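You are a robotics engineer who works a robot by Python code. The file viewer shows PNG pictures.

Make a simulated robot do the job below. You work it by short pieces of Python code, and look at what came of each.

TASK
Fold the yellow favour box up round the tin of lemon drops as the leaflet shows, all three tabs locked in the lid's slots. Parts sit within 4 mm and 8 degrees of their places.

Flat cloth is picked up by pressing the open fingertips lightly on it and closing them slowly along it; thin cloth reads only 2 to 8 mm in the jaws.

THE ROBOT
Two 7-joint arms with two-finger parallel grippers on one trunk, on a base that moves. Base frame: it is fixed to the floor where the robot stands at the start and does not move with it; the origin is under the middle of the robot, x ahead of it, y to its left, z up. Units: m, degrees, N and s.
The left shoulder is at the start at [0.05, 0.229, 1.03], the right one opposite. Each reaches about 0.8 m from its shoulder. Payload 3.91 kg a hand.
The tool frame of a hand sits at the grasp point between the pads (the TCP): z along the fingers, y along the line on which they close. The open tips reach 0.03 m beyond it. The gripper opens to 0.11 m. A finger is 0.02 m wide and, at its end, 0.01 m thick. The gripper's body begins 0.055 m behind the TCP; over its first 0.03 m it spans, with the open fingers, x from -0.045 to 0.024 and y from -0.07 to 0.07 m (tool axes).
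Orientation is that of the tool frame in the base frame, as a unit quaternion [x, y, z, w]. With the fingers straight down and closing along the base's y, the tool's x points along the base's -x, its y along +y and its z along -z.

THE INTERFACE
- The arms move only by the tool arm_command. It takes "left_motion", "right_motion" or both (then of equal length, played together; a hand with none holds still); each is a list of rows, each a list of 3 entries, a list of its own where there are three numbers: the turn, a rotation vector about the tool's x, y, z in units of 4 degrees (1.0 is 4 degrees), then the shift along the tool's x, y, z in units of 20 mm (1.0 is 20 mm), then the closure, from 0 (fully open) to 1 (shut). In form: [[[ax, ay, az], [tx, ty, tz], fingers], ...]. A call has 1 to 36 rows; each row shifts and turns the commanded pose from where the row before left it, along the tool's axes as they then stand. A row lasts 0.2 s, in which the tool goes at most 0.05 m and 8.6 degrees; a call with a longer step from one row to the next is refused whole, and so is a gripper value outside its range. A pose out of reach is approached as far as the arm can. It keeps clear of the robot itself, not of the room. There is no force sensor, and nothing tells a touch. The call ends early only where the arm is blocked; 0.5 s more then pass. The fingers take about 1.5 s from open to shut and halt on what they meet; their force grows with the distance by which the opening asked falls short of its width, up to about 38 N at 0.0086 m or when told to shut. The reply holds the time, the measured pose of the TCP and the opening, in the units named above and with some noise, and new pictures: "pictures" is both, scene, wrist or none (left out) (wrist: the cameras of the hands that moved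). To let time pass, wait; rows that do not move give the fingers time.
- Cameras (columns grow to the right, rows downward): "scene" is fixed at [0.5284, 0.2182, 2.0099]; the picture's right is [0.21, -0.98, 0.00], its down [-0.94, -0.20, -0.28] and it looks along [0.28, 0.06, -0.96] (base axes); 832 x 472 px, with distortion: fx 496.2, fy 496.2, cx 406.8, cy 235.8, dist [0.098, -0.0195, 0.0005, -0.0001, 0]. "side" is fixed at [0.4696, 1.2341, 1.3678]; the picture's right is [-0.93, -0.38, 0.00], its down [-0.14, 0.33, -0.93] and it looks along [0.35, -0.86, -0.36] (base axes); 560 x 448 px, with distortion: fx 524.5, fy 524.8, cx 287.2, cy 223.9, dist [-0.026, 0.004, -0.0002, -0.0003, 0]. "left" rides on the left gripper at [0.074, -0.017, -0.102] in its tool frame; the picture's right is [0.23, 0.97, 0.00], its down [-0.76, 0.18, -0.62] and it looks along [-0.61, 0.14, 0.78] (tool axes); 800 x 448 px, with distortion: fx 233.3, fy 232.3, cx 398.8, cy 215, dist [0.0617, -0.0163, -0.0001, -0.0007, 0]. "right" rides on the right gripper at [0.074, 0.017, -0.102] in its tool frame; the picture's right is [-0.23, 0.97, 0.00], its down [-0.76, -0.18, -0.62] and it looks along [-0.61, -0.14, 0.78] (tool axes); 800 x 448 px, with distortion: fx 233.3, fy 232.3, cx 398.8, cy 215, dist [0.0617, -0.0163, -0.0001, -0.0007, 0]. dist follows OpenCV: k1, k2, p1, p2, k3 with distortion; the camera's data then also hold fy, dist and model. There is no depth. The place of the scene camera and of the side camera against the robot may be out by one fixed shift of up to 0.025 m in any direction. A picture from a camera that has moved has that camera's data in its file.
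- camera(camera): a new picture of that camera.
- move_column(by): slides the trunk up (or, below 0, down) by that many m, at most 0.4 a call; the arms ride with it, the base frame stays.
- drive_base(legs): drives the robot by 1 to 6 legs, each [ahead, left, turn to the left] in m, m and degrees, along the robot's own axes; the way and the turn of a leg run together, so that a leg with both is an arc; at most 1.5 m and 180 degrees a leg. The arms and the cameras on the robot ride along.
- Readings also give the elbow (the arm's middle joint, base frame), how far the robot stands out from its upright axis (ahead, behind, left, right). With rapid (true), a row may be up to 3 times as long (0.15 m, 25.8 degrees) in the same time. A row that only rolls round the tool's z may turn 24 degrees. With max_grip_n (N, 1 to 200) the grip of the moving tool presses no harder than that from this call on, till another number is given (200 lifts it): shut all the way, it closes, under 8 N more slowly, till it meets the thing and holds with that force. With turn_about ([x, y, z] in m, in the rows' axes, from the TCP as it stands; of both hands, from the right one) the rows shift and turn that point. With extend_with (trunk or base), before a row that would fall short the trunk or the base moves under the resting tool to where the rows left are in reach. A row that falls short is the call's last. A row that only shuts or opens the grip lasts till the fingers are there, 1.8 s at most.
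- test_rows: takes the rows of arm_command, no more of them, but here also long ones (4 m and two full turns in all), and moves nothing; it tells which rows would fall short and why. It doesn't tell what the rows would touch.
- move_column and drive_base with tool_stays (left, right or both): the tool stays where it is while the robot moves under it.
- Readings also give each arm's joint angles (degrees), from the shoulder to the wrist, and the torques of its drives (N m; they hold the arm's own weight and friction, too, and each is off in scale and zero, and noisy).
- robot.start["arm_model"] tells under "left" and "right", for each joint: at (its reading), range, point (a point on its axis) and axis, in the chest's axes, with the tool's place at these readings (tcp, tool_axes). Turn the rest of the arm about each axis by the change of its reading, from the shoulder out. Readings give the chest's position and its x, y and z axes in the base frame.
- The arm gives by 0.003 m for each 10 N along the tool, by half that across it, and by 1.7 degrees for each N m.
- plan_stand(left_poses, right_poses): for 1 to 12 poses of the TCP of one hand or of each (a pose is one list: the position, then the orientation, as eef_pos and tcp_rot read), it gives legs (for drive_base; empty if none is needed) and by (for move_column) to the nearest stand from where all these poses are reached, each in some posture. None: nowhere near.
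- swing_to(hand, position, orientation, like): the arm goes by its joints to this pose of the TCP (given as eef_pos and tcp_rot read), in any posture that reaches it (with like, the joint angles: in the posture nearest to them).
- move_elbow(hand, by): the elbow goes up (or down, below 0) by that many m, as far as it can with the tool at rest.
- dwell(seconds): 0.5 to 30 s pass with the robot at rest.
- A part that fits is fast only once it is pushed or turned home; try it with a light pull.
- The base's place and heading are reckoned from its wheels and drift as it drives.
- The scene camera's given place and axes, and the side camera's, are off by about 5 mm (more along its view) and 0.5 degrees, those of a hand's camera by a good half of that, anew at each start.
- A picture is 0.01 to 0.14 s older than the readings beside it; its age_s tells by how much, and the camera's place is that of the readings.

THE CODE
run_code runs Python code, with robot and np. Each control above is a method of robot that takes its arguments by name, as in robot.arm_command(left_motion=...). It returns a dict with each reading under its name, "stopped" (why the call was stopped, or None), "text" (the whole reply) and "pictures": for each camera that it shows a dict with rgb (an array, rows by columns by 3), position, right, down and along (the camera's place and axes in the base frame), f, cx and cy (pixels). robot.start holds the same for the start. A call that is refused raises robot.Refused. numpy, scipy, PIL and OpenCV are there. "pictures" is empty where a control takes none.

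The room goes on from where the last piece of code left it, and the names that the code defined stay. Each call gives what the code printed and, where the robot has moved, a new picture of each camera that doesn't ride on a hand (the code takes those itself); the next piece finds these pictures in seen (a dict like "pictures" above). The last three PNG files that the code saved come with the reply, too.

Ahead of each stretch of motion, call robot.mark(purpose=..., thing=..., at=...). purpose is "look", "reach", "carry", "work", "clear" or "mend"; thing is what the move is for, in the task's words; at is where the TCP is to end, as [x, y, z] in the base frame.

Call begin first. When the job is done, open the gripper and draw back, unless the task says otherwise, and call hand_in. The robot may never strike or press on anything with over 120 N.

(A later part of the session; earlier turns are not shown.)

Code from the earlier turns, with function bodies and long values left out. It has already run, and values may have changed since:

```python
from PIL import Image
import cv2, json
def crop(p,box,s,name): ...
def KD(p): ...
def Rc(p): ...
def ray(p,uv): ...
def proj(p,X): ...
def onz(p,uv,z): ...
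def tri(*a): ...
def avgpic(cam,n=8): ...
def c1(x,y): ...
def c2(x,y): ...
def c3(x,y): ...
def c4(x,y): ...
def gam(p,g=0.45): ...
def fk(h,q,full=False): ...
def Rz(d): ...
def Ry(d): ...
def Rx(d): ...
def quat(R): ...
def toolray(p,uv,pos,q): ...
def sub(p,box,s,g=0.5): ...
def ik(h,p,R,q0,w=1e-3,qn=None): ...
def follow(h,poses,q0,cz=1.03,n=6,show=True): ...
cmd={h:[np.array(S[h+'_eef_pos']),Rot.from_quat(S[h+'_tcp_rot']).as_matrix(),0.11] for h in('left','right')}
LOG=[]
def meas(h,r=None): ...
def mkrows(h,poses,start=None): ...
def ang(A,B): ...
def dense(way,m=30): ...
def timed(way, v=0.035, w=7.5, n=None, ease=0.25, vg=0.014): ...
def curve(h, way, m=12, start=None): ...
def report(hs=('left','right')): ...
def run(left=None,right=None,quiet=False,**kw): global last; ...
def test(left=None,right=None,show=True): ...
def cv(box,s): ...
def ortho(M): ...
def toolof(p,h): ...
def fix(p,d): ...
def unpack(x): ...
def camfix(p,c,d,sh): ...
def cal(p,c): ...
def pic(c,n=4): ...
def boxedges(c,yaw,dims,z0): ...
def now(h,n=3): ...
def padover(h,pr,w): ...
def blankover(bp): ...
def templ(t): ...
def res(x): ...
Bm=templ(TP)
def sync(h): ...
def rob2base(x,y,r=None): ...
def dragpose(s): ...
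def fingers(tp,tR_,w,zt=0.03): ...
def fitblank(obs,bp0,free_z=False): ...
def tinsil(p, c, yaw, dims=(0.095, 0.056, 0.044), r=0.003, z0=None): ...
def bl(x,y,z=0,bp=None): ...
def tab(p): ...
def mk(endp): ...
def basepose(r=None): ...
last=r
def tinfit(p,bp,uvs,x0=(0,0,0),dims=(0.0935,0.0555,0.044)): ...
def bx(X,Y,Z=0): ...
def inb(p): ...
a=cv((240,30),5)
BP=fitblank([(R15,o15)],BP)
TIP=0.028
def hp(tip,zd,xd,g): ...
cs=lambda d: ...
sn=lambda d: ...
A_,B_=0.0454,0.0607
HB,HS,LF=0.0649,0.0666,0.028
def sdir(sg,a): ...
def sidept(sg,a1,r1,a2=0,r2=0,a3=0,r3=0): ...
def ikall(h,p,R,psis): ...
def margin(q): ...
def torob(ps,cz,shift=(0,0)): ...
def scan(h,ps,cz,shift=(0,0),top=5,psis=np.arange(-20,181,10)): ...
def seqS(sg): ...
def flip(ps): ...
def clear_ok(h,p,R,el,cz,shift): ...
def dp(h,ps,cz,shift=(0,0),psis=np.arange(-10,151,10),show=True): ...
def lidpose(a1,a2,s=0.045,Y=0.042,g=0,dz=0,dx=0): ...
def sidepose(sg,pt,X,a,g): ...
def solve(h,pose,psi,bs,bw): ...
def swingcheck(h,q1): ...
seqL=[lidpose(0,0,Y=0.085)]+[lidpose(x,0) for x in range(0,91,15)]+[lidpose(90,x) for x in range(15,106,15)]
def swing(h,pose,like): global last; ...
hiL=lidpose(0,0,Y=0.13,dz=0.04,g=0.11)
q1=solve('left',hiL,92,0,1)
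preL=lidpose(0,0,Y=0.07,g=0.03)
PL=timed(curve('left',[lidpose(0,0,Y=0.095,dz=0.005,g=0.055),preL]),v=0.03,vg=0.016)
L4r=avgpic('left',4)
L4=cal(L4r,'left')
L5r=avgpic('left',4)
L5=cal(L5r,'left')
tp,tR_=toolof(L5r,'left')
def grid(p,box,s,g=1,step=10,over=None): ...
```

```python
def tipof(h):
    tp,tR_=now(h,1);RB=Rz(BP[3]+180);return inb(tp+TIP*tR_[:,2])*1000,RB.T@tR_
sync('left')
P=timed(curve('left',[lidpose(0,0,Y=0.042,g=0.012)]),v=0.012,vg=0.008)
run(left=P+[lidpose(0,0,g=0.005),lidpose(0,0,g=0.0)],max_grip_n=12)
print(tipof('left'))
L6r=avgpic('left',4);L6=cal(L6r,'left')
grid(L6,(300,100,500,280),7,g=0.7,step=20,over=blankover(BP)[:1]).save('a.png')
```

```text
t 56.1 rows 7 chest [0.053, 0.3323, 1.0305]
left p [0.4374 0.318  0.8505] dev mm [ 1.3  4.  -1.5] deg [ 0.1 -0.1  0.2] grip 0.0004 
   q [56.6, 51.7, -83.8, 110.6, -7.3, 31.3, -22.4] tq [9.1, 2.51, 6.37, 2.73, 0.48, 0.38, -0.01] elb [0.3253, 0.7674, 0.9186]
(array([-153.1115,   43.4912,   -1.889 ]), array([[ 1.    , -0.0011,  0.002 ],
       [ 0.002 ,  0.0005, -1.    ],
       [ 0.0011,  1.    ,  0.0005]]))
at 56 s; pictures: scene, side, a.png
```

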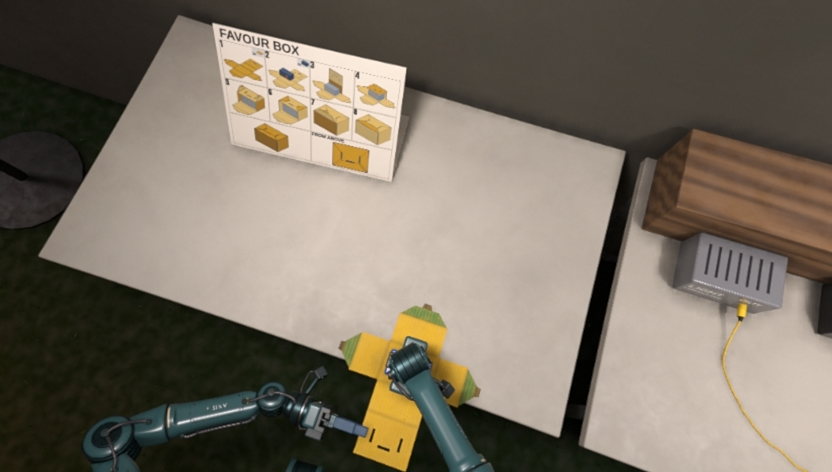

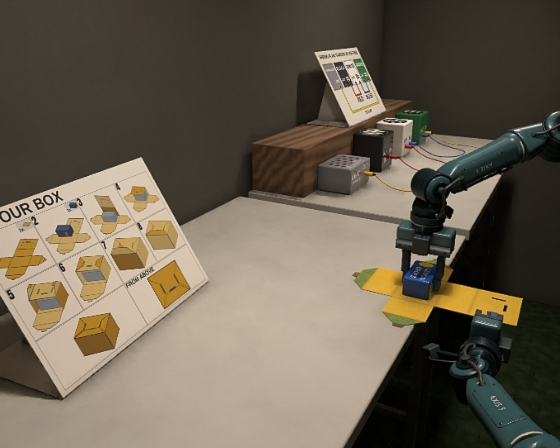

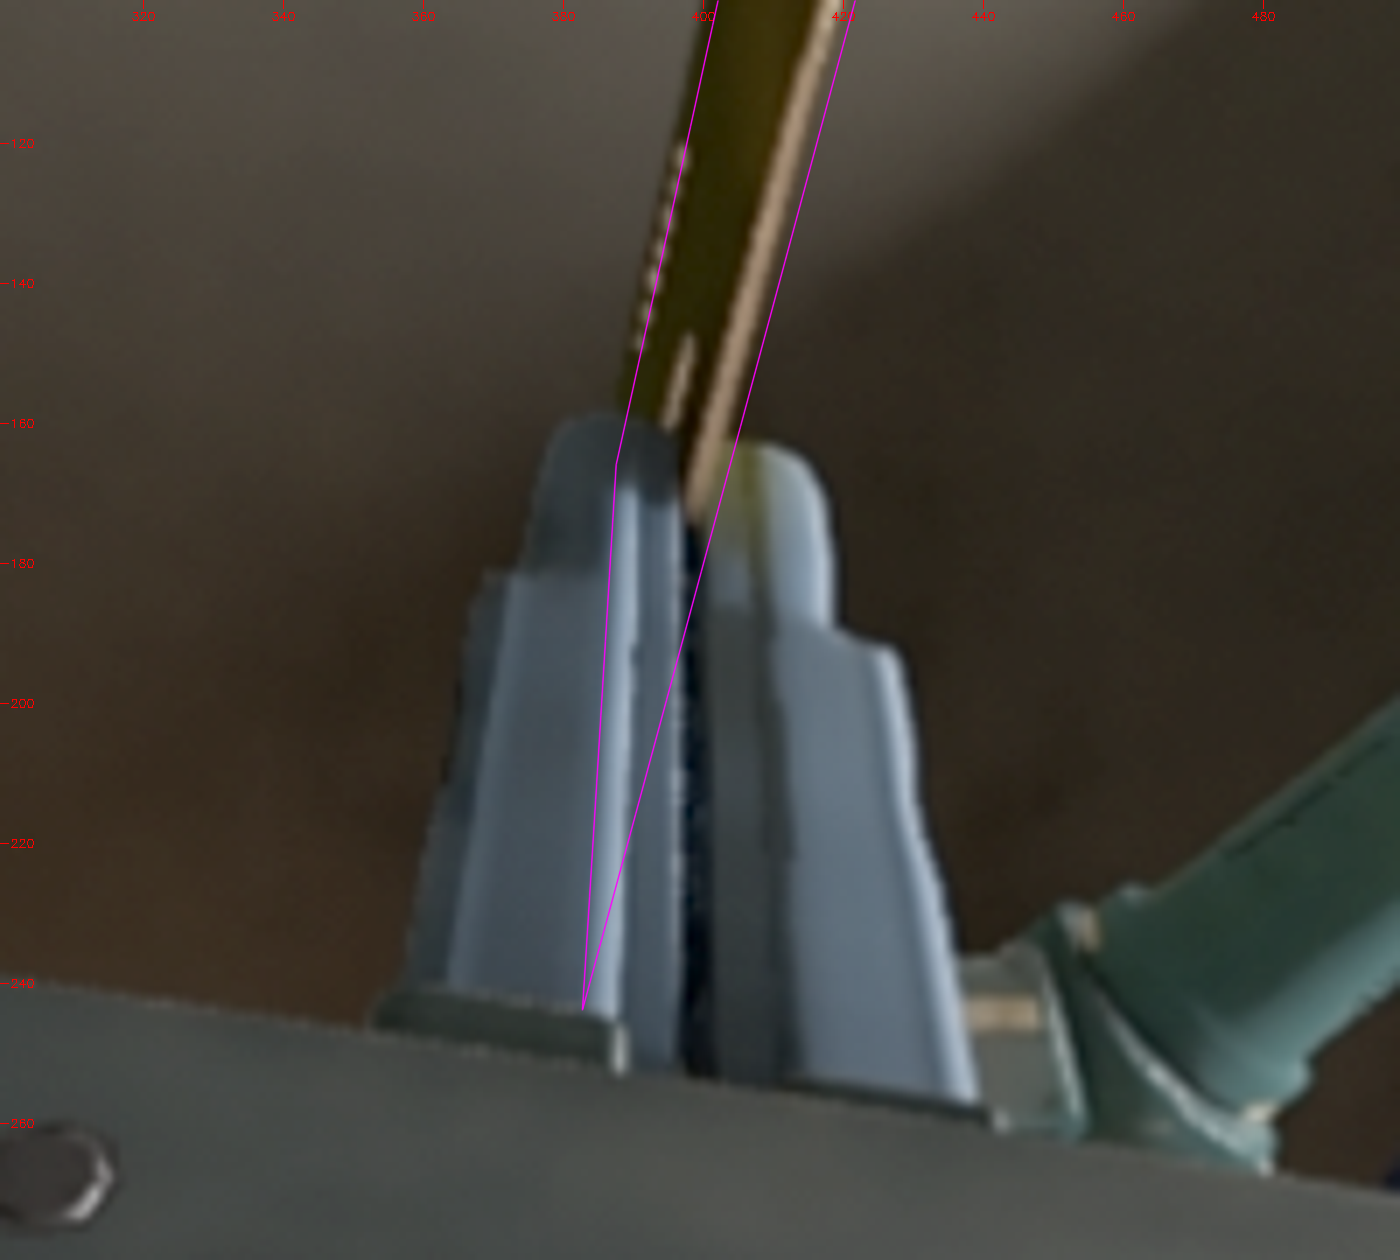

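```python
print(sync('left'),sync('right'),tipof('left')[0],tipof('right')[0])
sL=0.0428;YL=0.0435
p,R,g=cmd['right'];d=bx(0.0023,0.001,0)-bx(0,0,0)
robot.mark(purpose="mend",thing="tin of lemon drops: centre it on its field",at=(p+d).tolist())
run(right=[(p+d*0.5,R,g),(p+d,R,g),(p+d,R,g),(p+d,R,0.072)])
R16r=avgpic('right',3);R16=cal(R16r,'right');print(tipof('right')[0],tipof('left')[0])
grid(R16,(240,30,560,290),5,g=0.8,step=20,over=blankover(BP)[1:]+[[bl(*Bm[k])] for k in('cFL','cBL','cBR')]+tinsil(R16,bx(0,0),BP[3]+90,(0.092,0.055,0.044))).save('a.png')
hiR=sidepose(-1,sidept(-1,0,0.10)+[0,0,0.03],-0.085,0,0.11)
for ps in (20,30,40): print(solve('right',hiR,ps,0,0).round())
st=hp([-0.04,-0.13,0.10],[0,0,-1],[0,-1,0],0.05)
q0=follow('right',[(p+[0,0,1.03],R) for p,R in torob([st],1.03)],last['right_joint angles'])
sv=last['right_joint angles'];last['right_joint angles']=q0;swingcheck('right',solve('right',hiR,30,0,0));last['right_joint angles']=sv
```

```text
[ 0.0023  0.0013 -0.0019] [ 0.0022 -0.0016 -0.0009] [-153.1115   43.4912   -1.889 ] [ 1.155  -1.1369  8.0782]
t 57.2 rows 4 chest [0.053, 0.3323, 1.0305]
right p [0.5843 0.2292 0.8895] dev mm [-2.6  1.3  1.4] deg [ 0.2  0.  -0. ] grip 0.0722 
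   q [116.9, 6.6, -127.3, 69.2, -51.0, 72.3, 137.0] tq [15.2, 1.27, 3.97, -2.28, 0.07, -0.08, 0.04] elb [0.3568, 0.0517, 1.1595]
[ 1.6063 -0.3973  7.9131] [-153.1101   43.4924   -1.8736]
[-14.  20. -14. 142. -28. -42. 128.]
[-11.  29. -19. 142. -33. -47. 140.]
[ -7.  38. -25. 142. -37. -52. 150.]
[ 133.   28. -129.   86.  -52.   80.  131.] err 0.0 0.0 elbow [ 0.26 -0.36  1.21]
0.0 tip [-40, -130, 98] wrist [-40, -130, 318] elbow [-274, -314, 360]
0.12 tip [-83, 2, 22] wrist [-55, -75, 226] elbow [-230, -312, 289]
0.25 tip [-146, 112, 11] wrist [-91, -38, 161] elbow [-208, -311, 208]
0.38 tip [-189, 180, 53] wrist [-132, -22, 121] elbow [-212, -311, 125]
0.5 tip [-188, 194, 115] wrist [-168, -25, 96] elbow [-240, -312, 47]
0.62 tip [-147, 154, 156] wrist [-198, -45, 77] elbow [-290, -314, -20]
0.75 tip [-94, 70, 152] wrist [-228, -78, 60] elbow [-358, -317, -68]
0.88 tip [-65, -41, 102] wrist [-261, -119, 42] elbow [-438, -321, -94]
1.0 tip [-83, -161, 31] wrist [-303, -161, 30] elbow [-522, -325, -94]
at 57 s; pictures: scene, side, a.png
```

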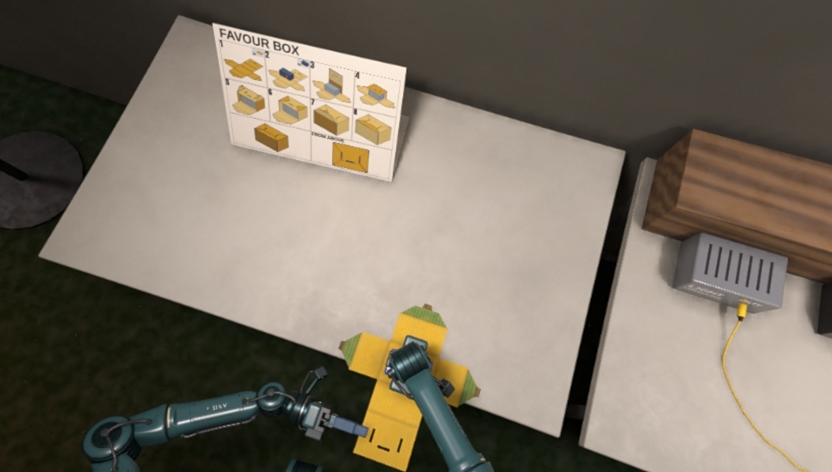

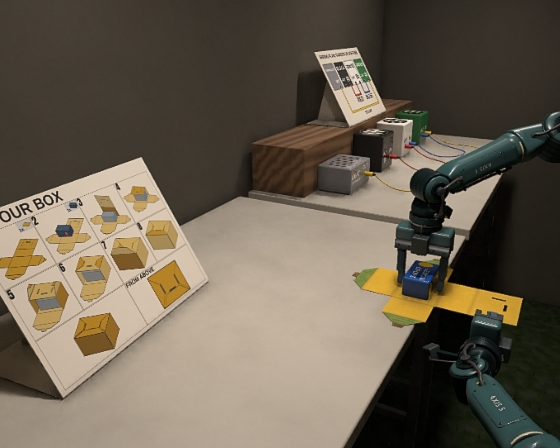

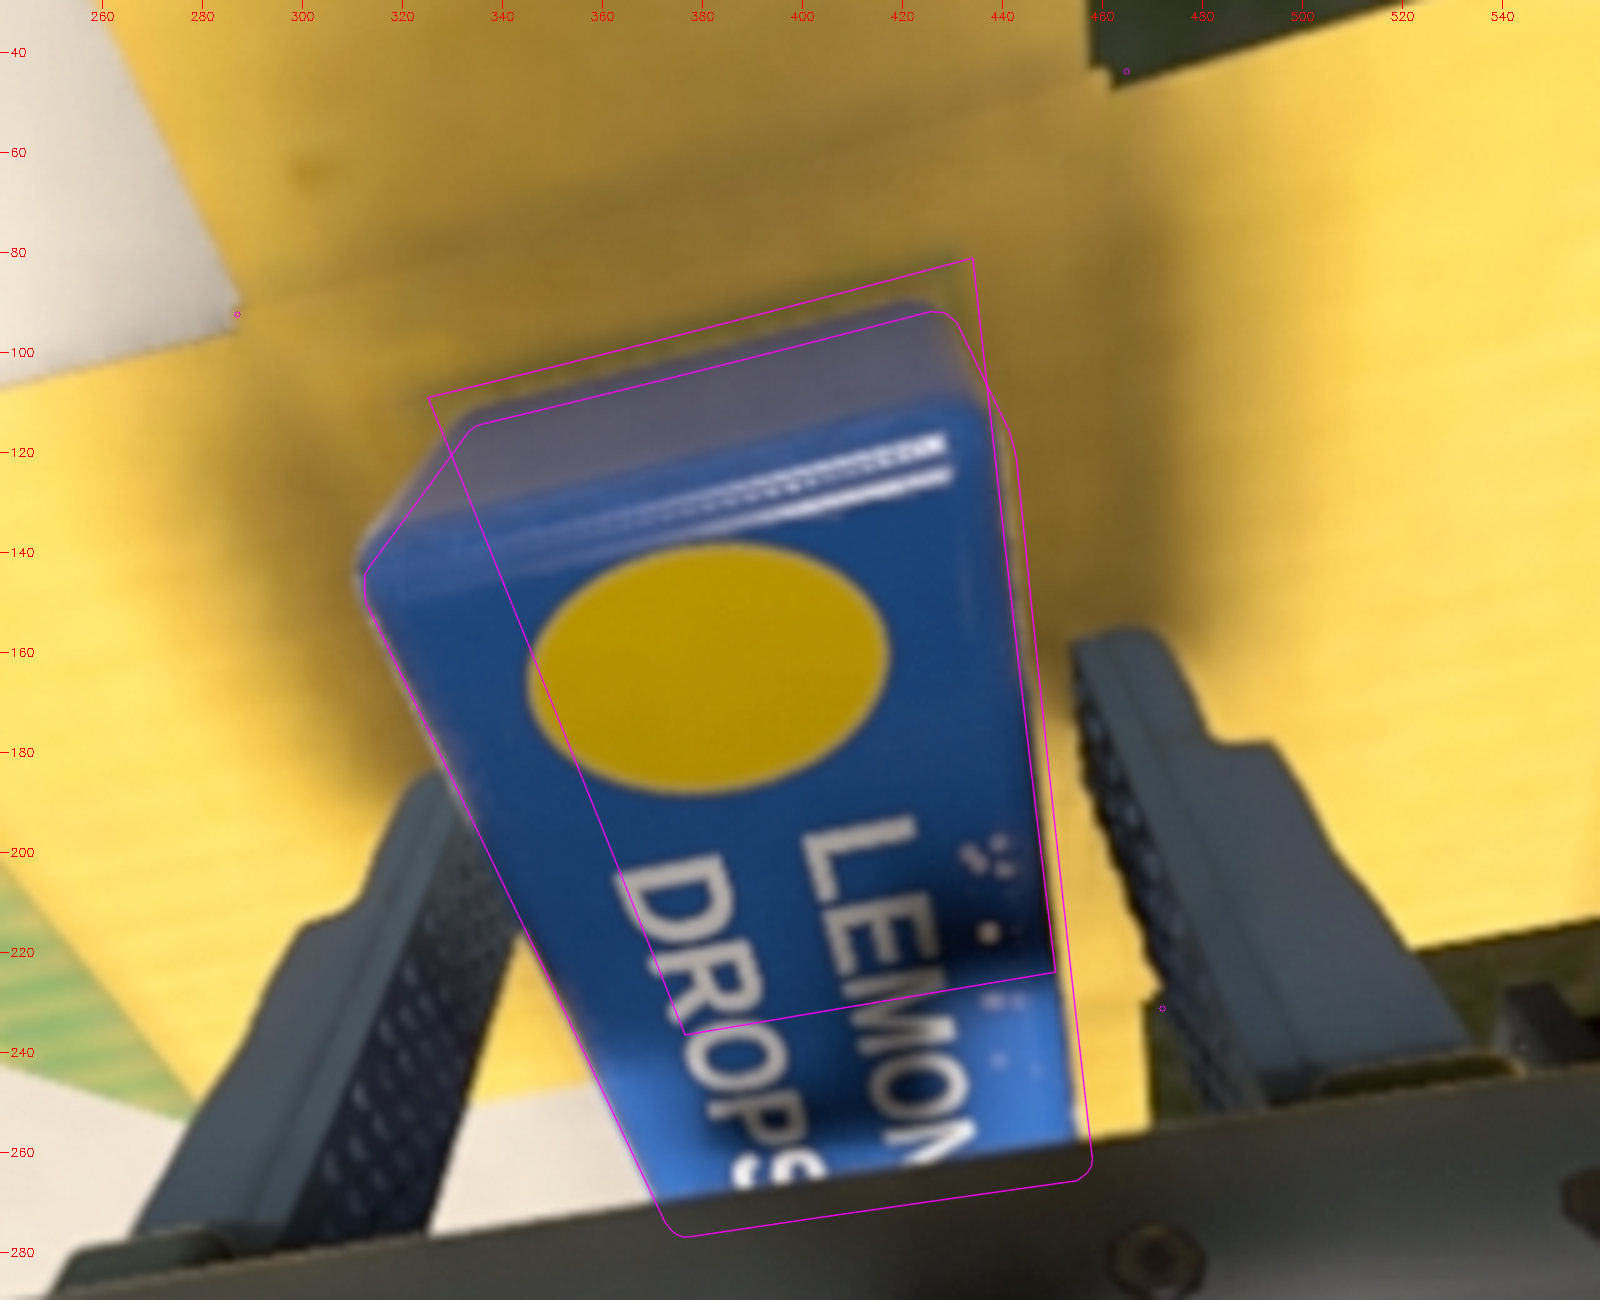

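```python
o16={'cFL':a(240,311),'cBL':a(1108,69),'nBL':a(1090,70),'bBL':a(1112,91),'cBR':a(1166,996),'nBR':a(1143,1001)}
BP16=fitblank([(R16,o16)],BP);print(BP16,BP,tinfit(R16,BP16,[a(360,600),a(652,1190),a(1001,470),a(1073,1120),a(520,394),a(860,310)],dims=(0.092,0.055,0.044)))
sync('right')
park=hp([-0.01,-0.29,0.15],[0.25,0,-1],[0,-1,0],0.03)
PR=timed(curve('right',[hp([0.001,-0.012,0.055],[0,0,-1],[0,-1,0],0.072),hp([0,-0.12,0.10],[0.1,0,-1],[0,-1,0],0.055),park]),v=0.04)
LP=lambda a1,a2,**k:lidpose(a1,a2,s=sL,Y=YL,**k)
PL=[tuple(cmd['left'])]*2+timed([LP(x,0) for x in np.linspace(0,98,40)],w=6.5)
test(left=PL,right=PR)
robot.mark(purpose="work",thing="favour box: fold the back wall up",at=PL[-1][0].tolist())
run(left=PL,right=PR)
print(tipof('left')[0],(inb(PL[-1][0]+TIP*PL[-1][1][:,2])*1000))
def boxover(aB=(0,0),aR=(0,0,0),aL=(0,0,0),aF=(0,0,0),parts='fBRLF'):
    O=[];V=lambda v:bx(*v)
    if 'f' in parts: O.append([bx(sx*A_,sy*B_) for sx,sy in((1,1),(1,-1),(-1,-1),(-1,1),(1,1))])
    if 'B' in parts:
        h=np.array([-A_,0,0]);d1=np.array([-cs(aB[0]),0,sn(aB[0])]);d2=np.array([-cs(sum(aB)),0,sn(sum(aB))]);t=h+HB*d1;Y=np.array([0,1,0.])
        O.append([V(v) for v in(h+.0587*Y,t+.0587*Y,t+.0891*d2+.0587*Y,t+.0891*d2-.0587*Y,t-.0587*Y,h-.0587*Y)]);O.append([V(t+.0587*Y),V(t-.0587*Y)])
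        for s0,s1,y0_,y1 in((.0312,.0591,.0286,.0345),(.0312,.0591,-.0286,-.0345),(.0587,.0647,-.014,.014)): O.append([V(t+s*d2+y*Y) for s,y in((s0,y0_),(s1,y0_),(s1,y1),(s0,y1),(s0,y0_))])
    for k,an in(('R',aR),('L',aL),('F',aF)):
        if k in parts: O+=[[V(v) for v in l] for l in wing(k,an)]
    return O
FL_,TL_=0.0270,0.0120
def wingpts(k,an):
    o,w=dict(R=([0,-1,0],[1,0,0]),L=([0,1,0],[1,0,0]),F=([1,0,0],[0,1,0]))[k];o=np.array(o,float);w=np.array(w,float)
    d=[o*cs(x)+np.array([0,0,sn(x)]) for x in np.cumsum(an)];h=o*(A_ if k=='F' else B_);t=h+HS*d[0];f=t+FL_*d[1];e=f+TL_*d[2]
    hw,fr,ft=(.0587,.0562,.0297) if k=='F' else (.0435,.041,.0145);D={}
    for s,n in((1,'+'),(-1,'-')): D.update({'h'+n:h+s*hw*w,'w'+n:t+s*hw*w,'r'+n:t+s*fr*w,'f'+n:f+s*ft*w,'b'+n:f+s*.0123*w,'t'+n:e+s*.0091*w})
    return D
def wing(k,an):
    D=wingpts(k,an);return [[D[n] for n in'h+ w+ r+ f+ b+ t+ t- b- f- r- w- h-'.split()],[D['r+'],D['r-']],[D['b+'],D['b-']]]
sc5=pic('scene');sd5=pic('side');E=boxover((98,0))
M=Image.new('RGB',(1800,900));M.paste(grid(sc5,(335,295,485,445),6,over=E),(0,0));M.paste(grid(sd5,(345,195,495,345),6,g=0.8,over=E),(900,0));M.save('a.png')
L7=pic('left',3);grid(L7,(100,0,700,300),2.8,g=0.7,step=20,over=E).save('b.png')
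```

```text
rms px 1.18
[   0.5839    0.228     0.852  -185.3757] [   0.5834    0.2284    0.852  -185.9077] (array([-0.3015,  1.4409, -0.5396]), array([ 1.1,  1.7,  1. ,  1.4, -0.2,  0.2]))
every row is in reach
t 61.7 rows 20 chest [0.0528, 0.3324, 1.03]
left p [0.5619 0.3036 0.959 ] dev mm [1.4 0.9 0.3] deg [ 0.  -0.   0.2] grip 0.0004 
   q [95.0, 39.9, -110.2, 88.8, 22.0, 44.8, 73.8] tq [11.84, -0.67, 5.78, -0.53, 0.38, 0.29, 0.07] elb [0.3909, 0.7137, 1.0449]
right p [ 0.536  -0.0593  1.0292] dev mm [-0.8 -1.   0. ] deg [ 0.3 -0.   0.2] grip 0.0303 
   q [135.4, 51.2, -123.2, 84.9, -69.9, 84.2, 116.9] tq [11.16, -4.66, 5.2, -1.34, -0.02, -0.28, 0.03] elb [0.2066, -0.147, 1.1691]
[-28.9653  43.758  107.217 ] [-30.4111  43.5    106.6519]
at 62 s; pictures: scene, side, a.png, b.png
```

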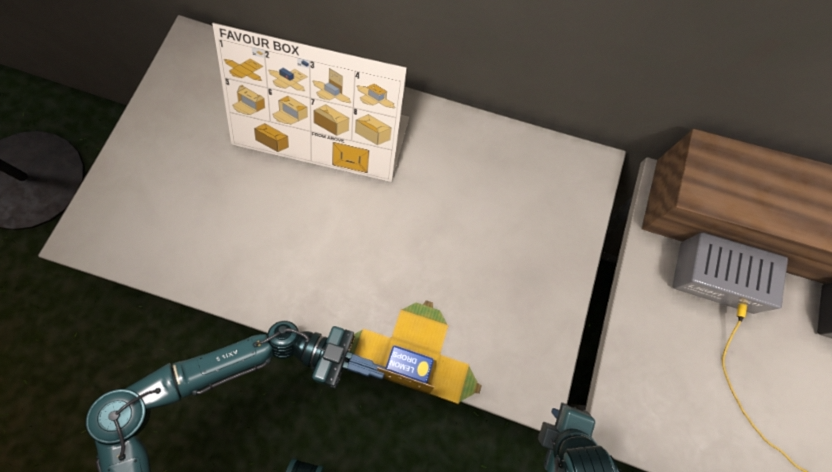

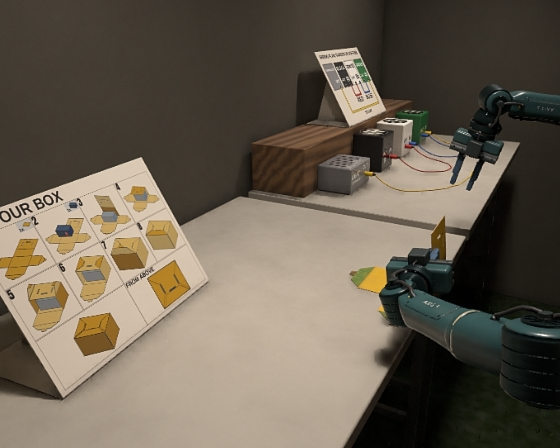

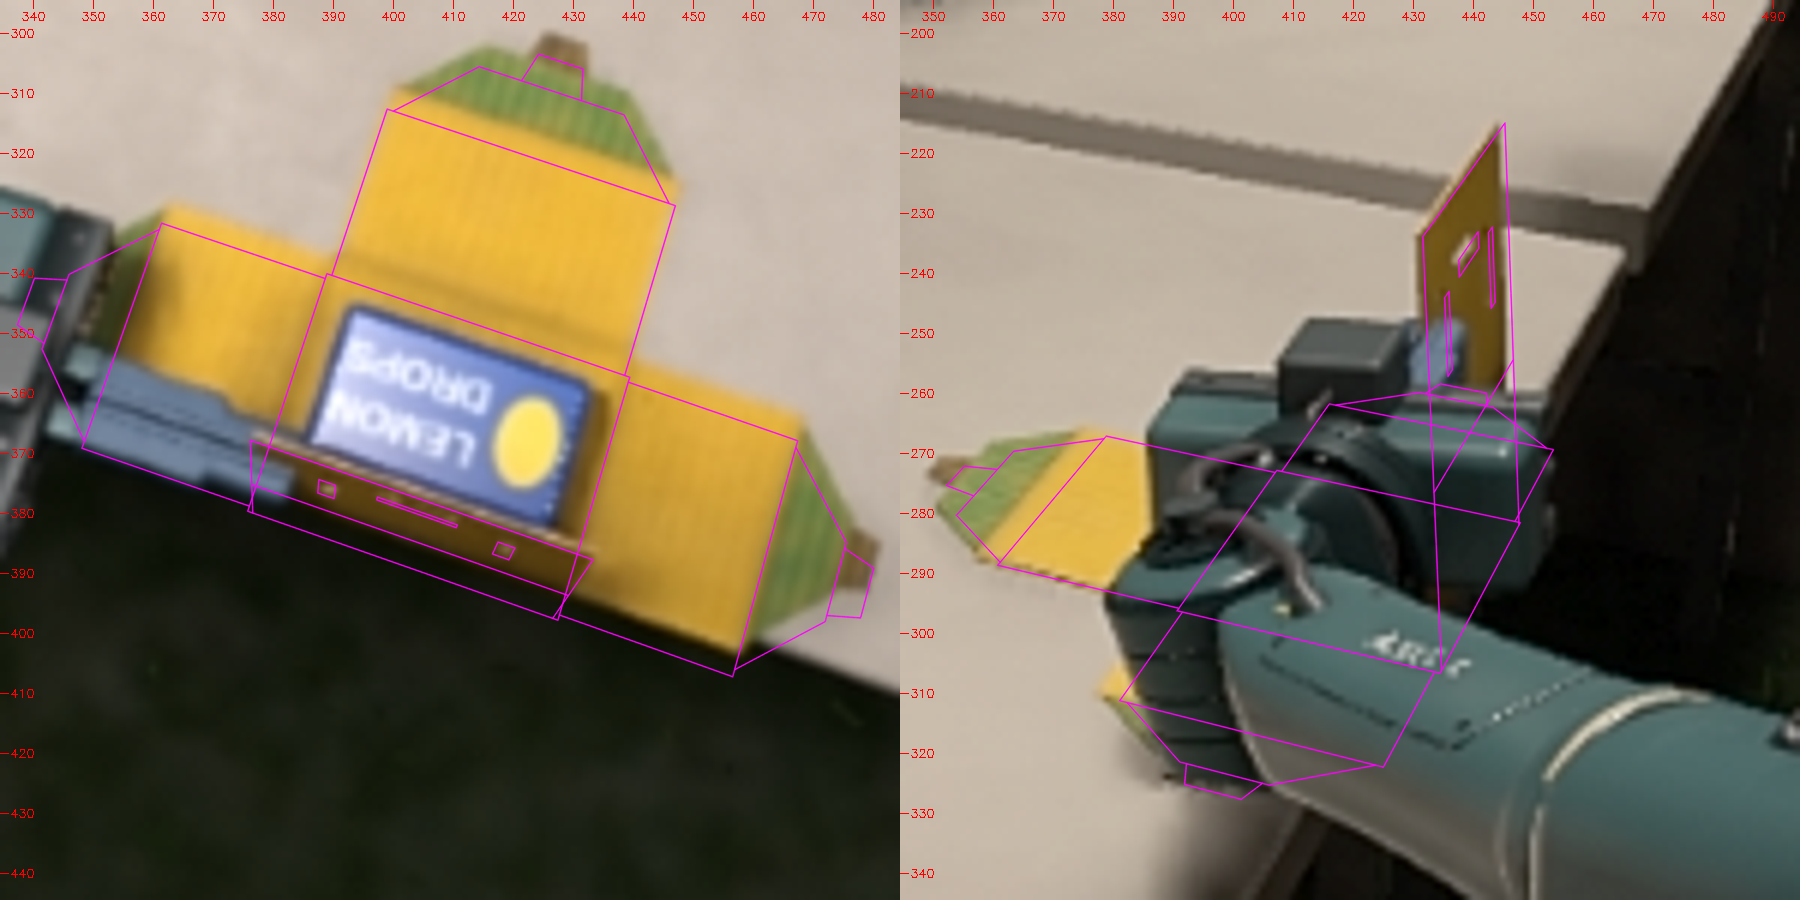

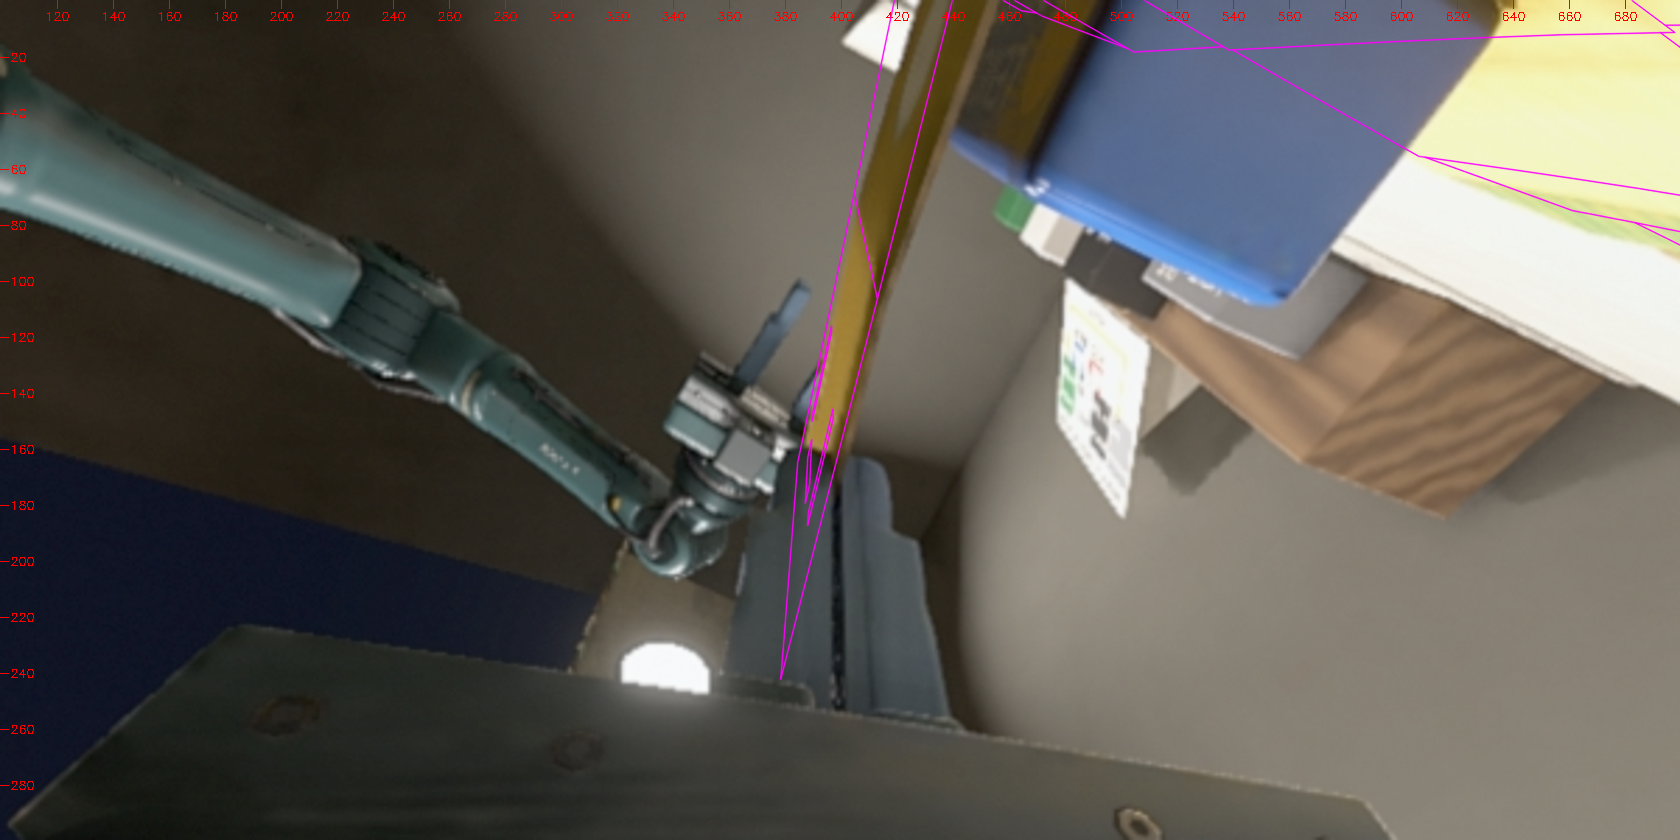

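```python
PL=timed([LP(98-8*x,x*68) for x in np.linspace(0,1,30)],w=6.5)
test(left=PL+[LP(90,x) for x in (75,82,90,97)])
robot.mark(purpose="work",thing="favour box: fold the lid down",at=LP(90,90)[0].tolist())
run(left=PL)
print(tipof('left')[0],(inb(PL[-1][0]+TIP*PL[-1][1][:,2])*1000))
sc5=pic('scene');sd5=pic('side');E=boxover((90,68))
M=Image.new('RGB',(1800,900));M.paste(grid(sc5,(335,295,485,445),6,over=E),(0,0));M.paste(grid(sd5,(345,195,495,345),6,g=0.8,over=E),(900,0));M.save('a.png')
L7=pic('left',3);grid(L7,(250,0,750,300),3.4,g=0.7,step=20,over=boxover((90,68),parts='fB')).save('b.png')
R17=pic('right',3);grid(R17,(0,0,800,448),2,g=0.7,step=20,over=boxover((90,68),parts='fB')).save('c.png')
```

```text
every row is in reach
t 64.3 rows 12 chest [0.0524, 0.3325, 1.0284]
left p [0.5867 0.3005 0.9333] dev mm [1.6 0.4 0.4] deg [-0.1  0.1  0. ] grip 0.0004 
   q [99.2, 32.5, -123.3, 80.1, 35.5, 53.0, 124.5] tq [13.38, 0.11, 6.99, -1.59, 0.82, 0.75, 0.11] elb [0.4105, 0.6793, 1.0625]
[-5.5672 42.9995 83.6071] [-5.7165 43.5    80.9332]
at 64 s; pictures: scene, side, a.png, b.png, c.png
```

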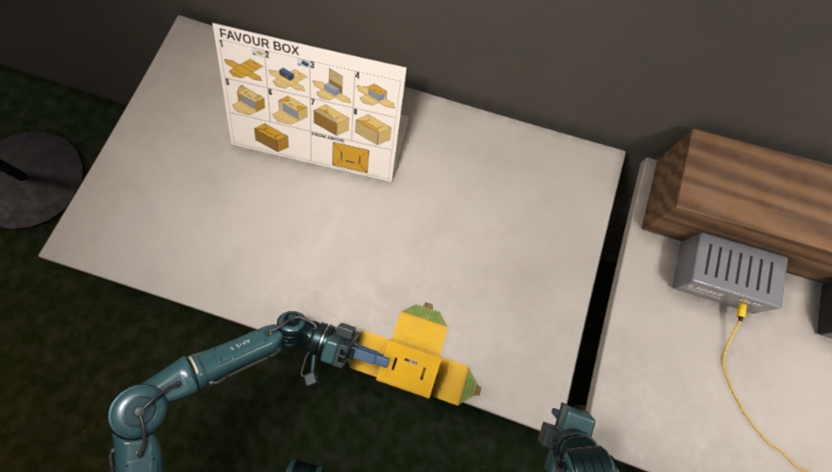

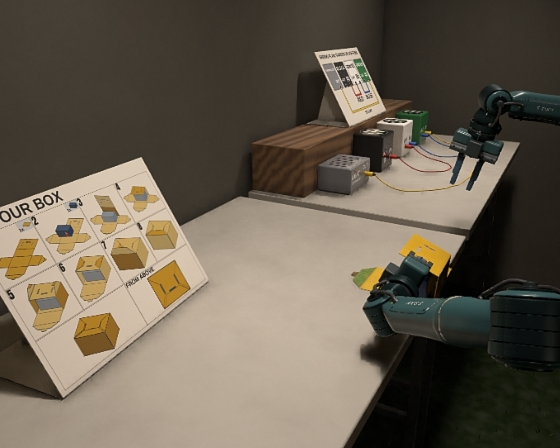

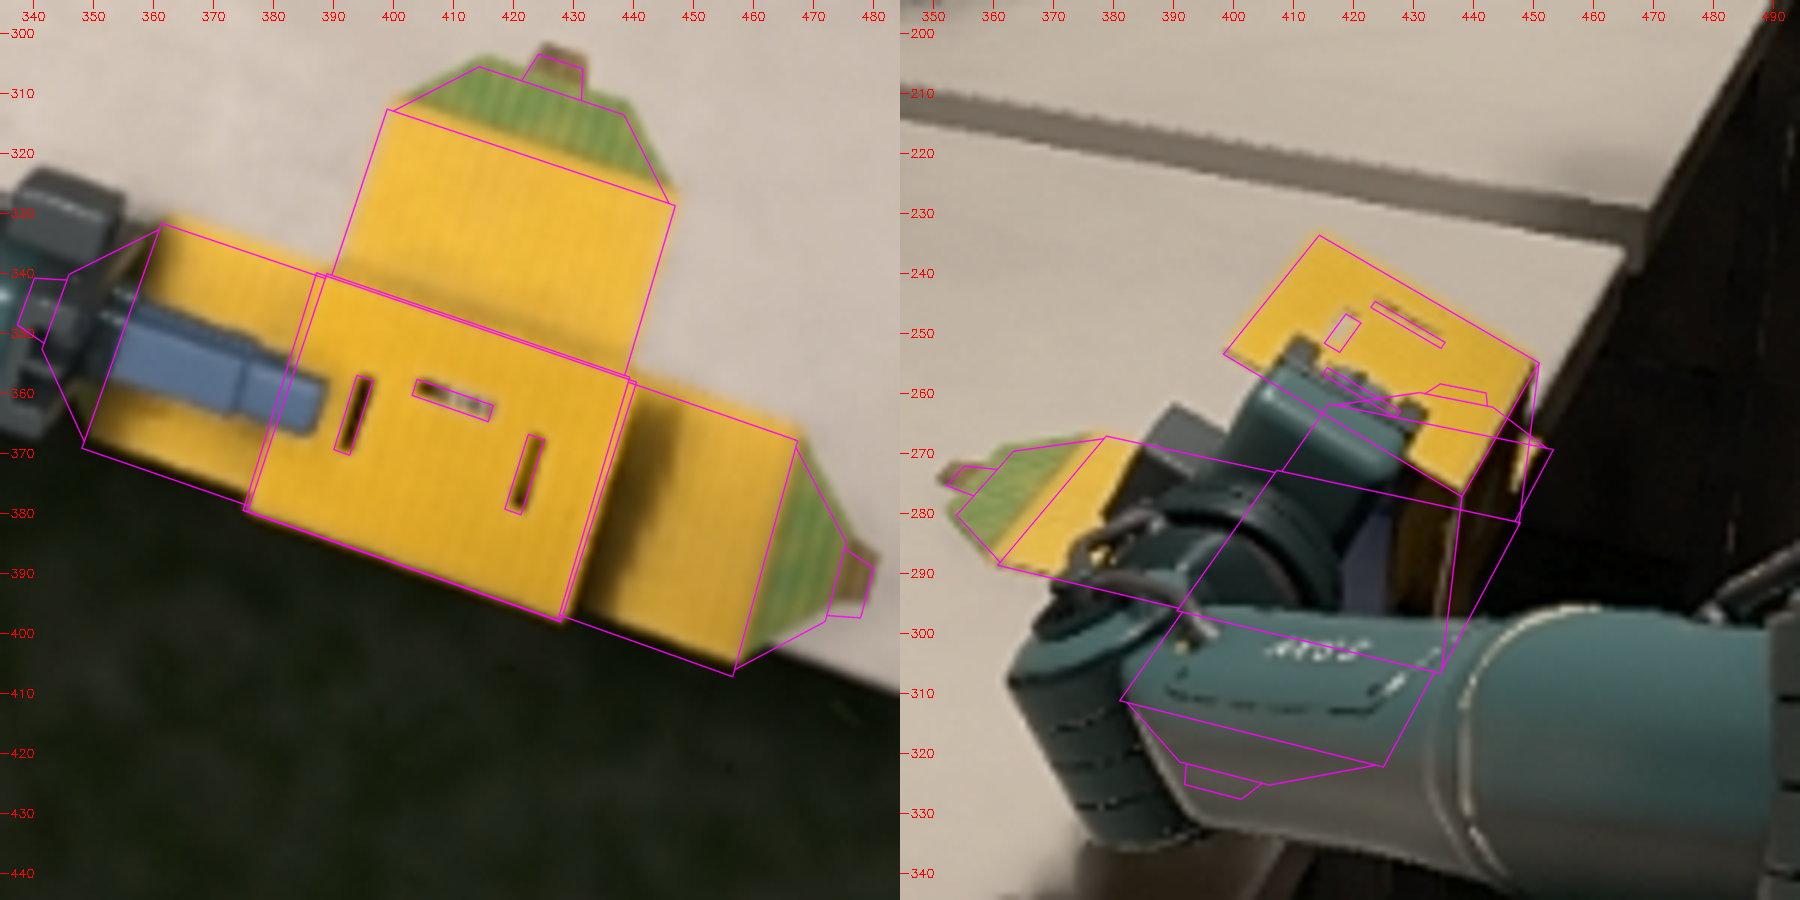

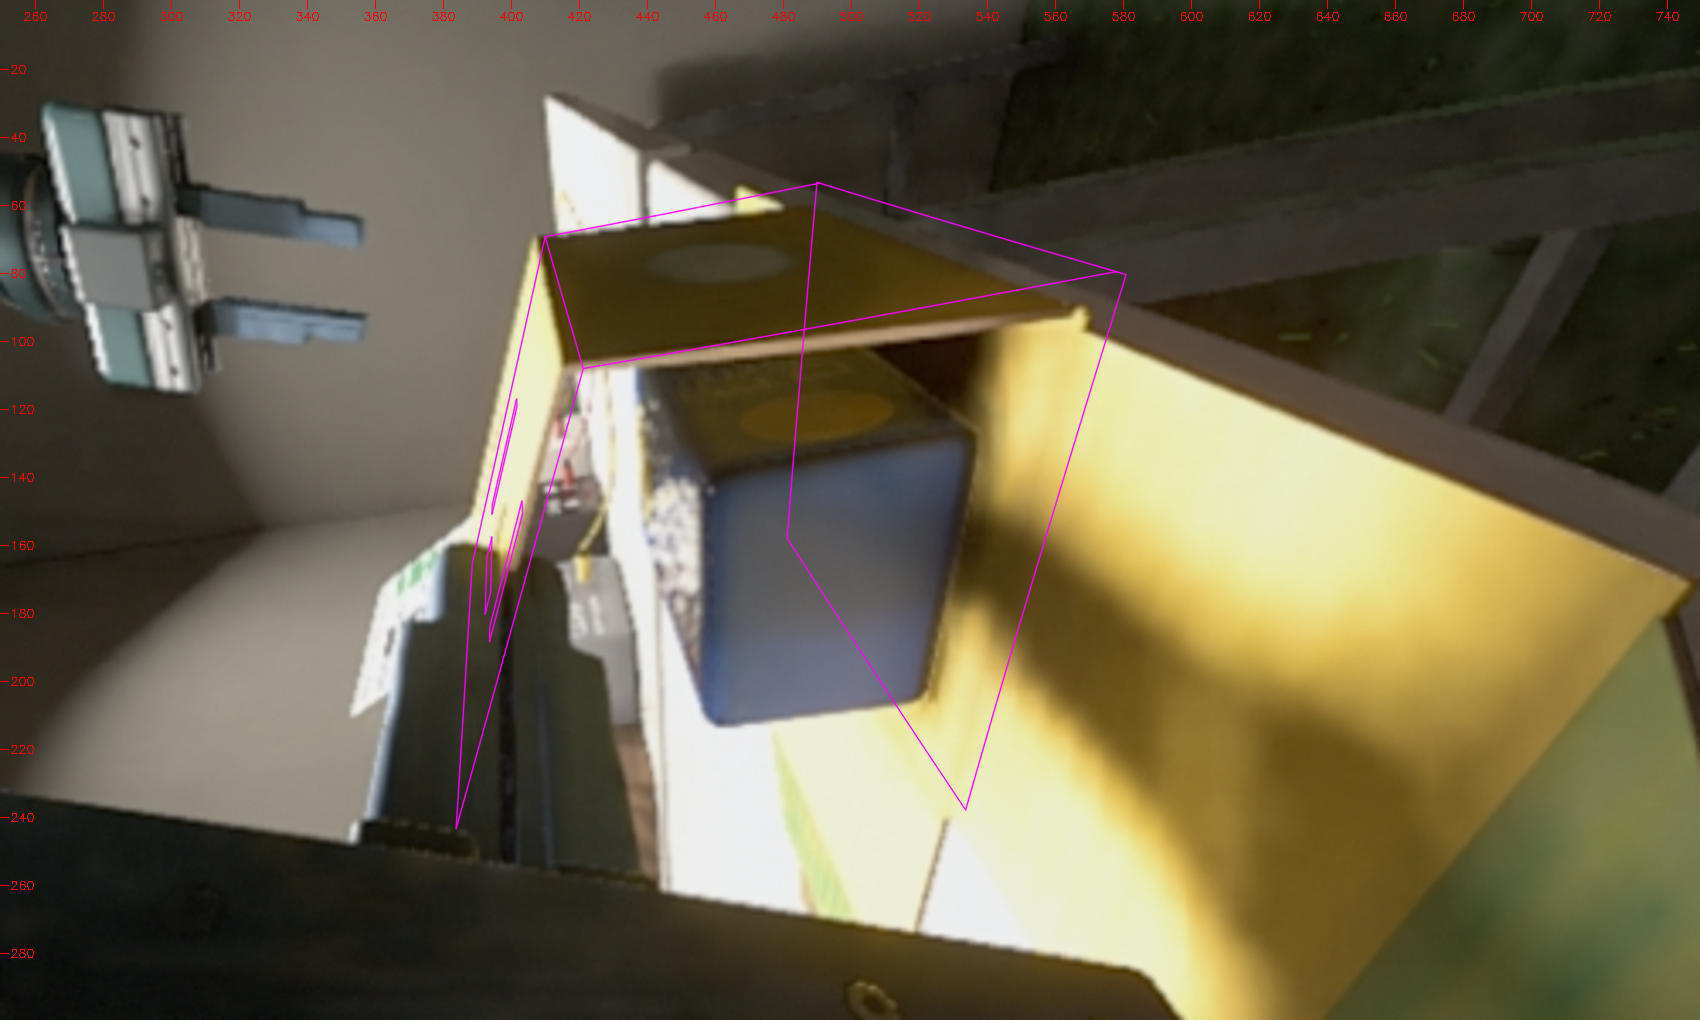

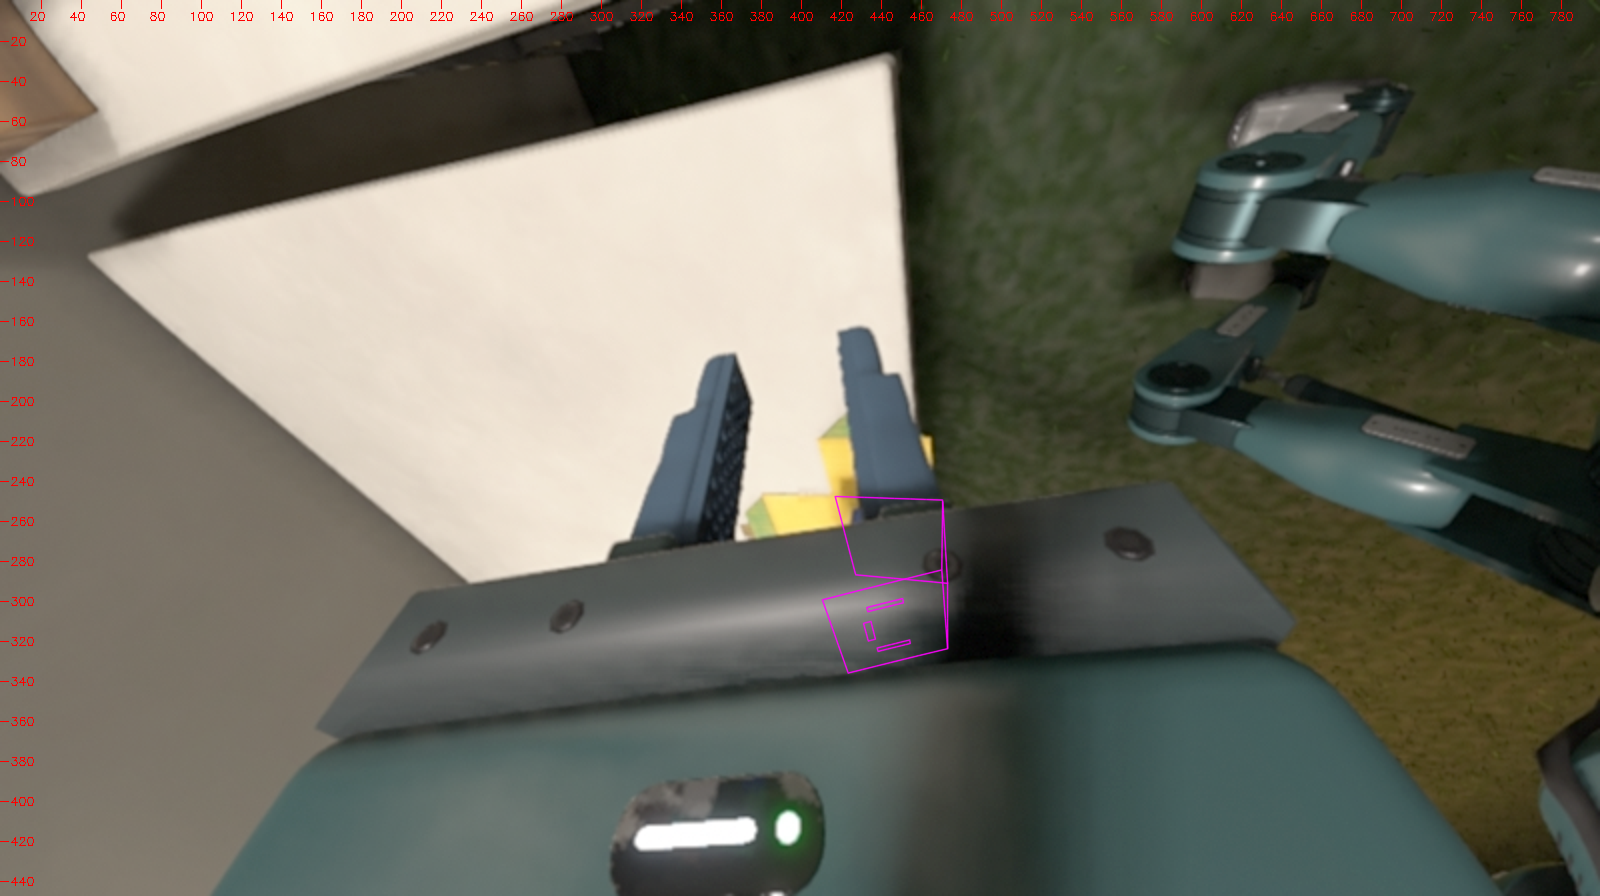

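```python
def offs(P,h,d):
    # blend an offset (box axes) into a path
    n=len(P);v=bx(*d)-bx(0,0,0);return [(p+v*min(1,(i+1)/min(n,4)),R,g) for i,(p,R,g) in enumerate(P)]
PL=offs(timed([LP(90,x) for x in np.linspace(68,90,10)],w=6),'left',(0,0,-0.002))
run(left=PL)
print(tipof('left'))
sc5=pic('scene');E=boxover((90,90))
grid(sc5,(335,295,485,445),7,over=E).save('a.png')
L8=pic('left',4);grid(L8,(340,20,740,300),4.4,g=0.7,step=20,over=boxover((90,90),parts='fB')).save('b.png')
grid(L8,(340,20,740,300),4.4,g=0.9,step=20).save('c.png')
```

```text
t 65.9 rows 6 chest [0.0523, 0.3327, 1.0284]
left p [0.5888 0.3004 0.9156] dev mm [0.6 0.6 0.7] deg [-0.1  0.1  0.2] grip 0.0004 
   q [98.9, 30.5, -127.0, 78.2, 39.2, 55.1, 143.2] tq [13.54, 0.78, 5.91, -1.4, 0.59, 0.46, 0.07] elb [0.4121, 0.6699, 1.0588]
(array([-3.1919, 43.1929, 65.0455]), array([[-1.    , -0.0048, -0.0004],
       [ 0.0004,  0.0014, -1.    ],
       [ 0.0048, -1.    , -0.0014]]))
at 66 s; pictures: scene, side, a.png, b.png, c.png
```

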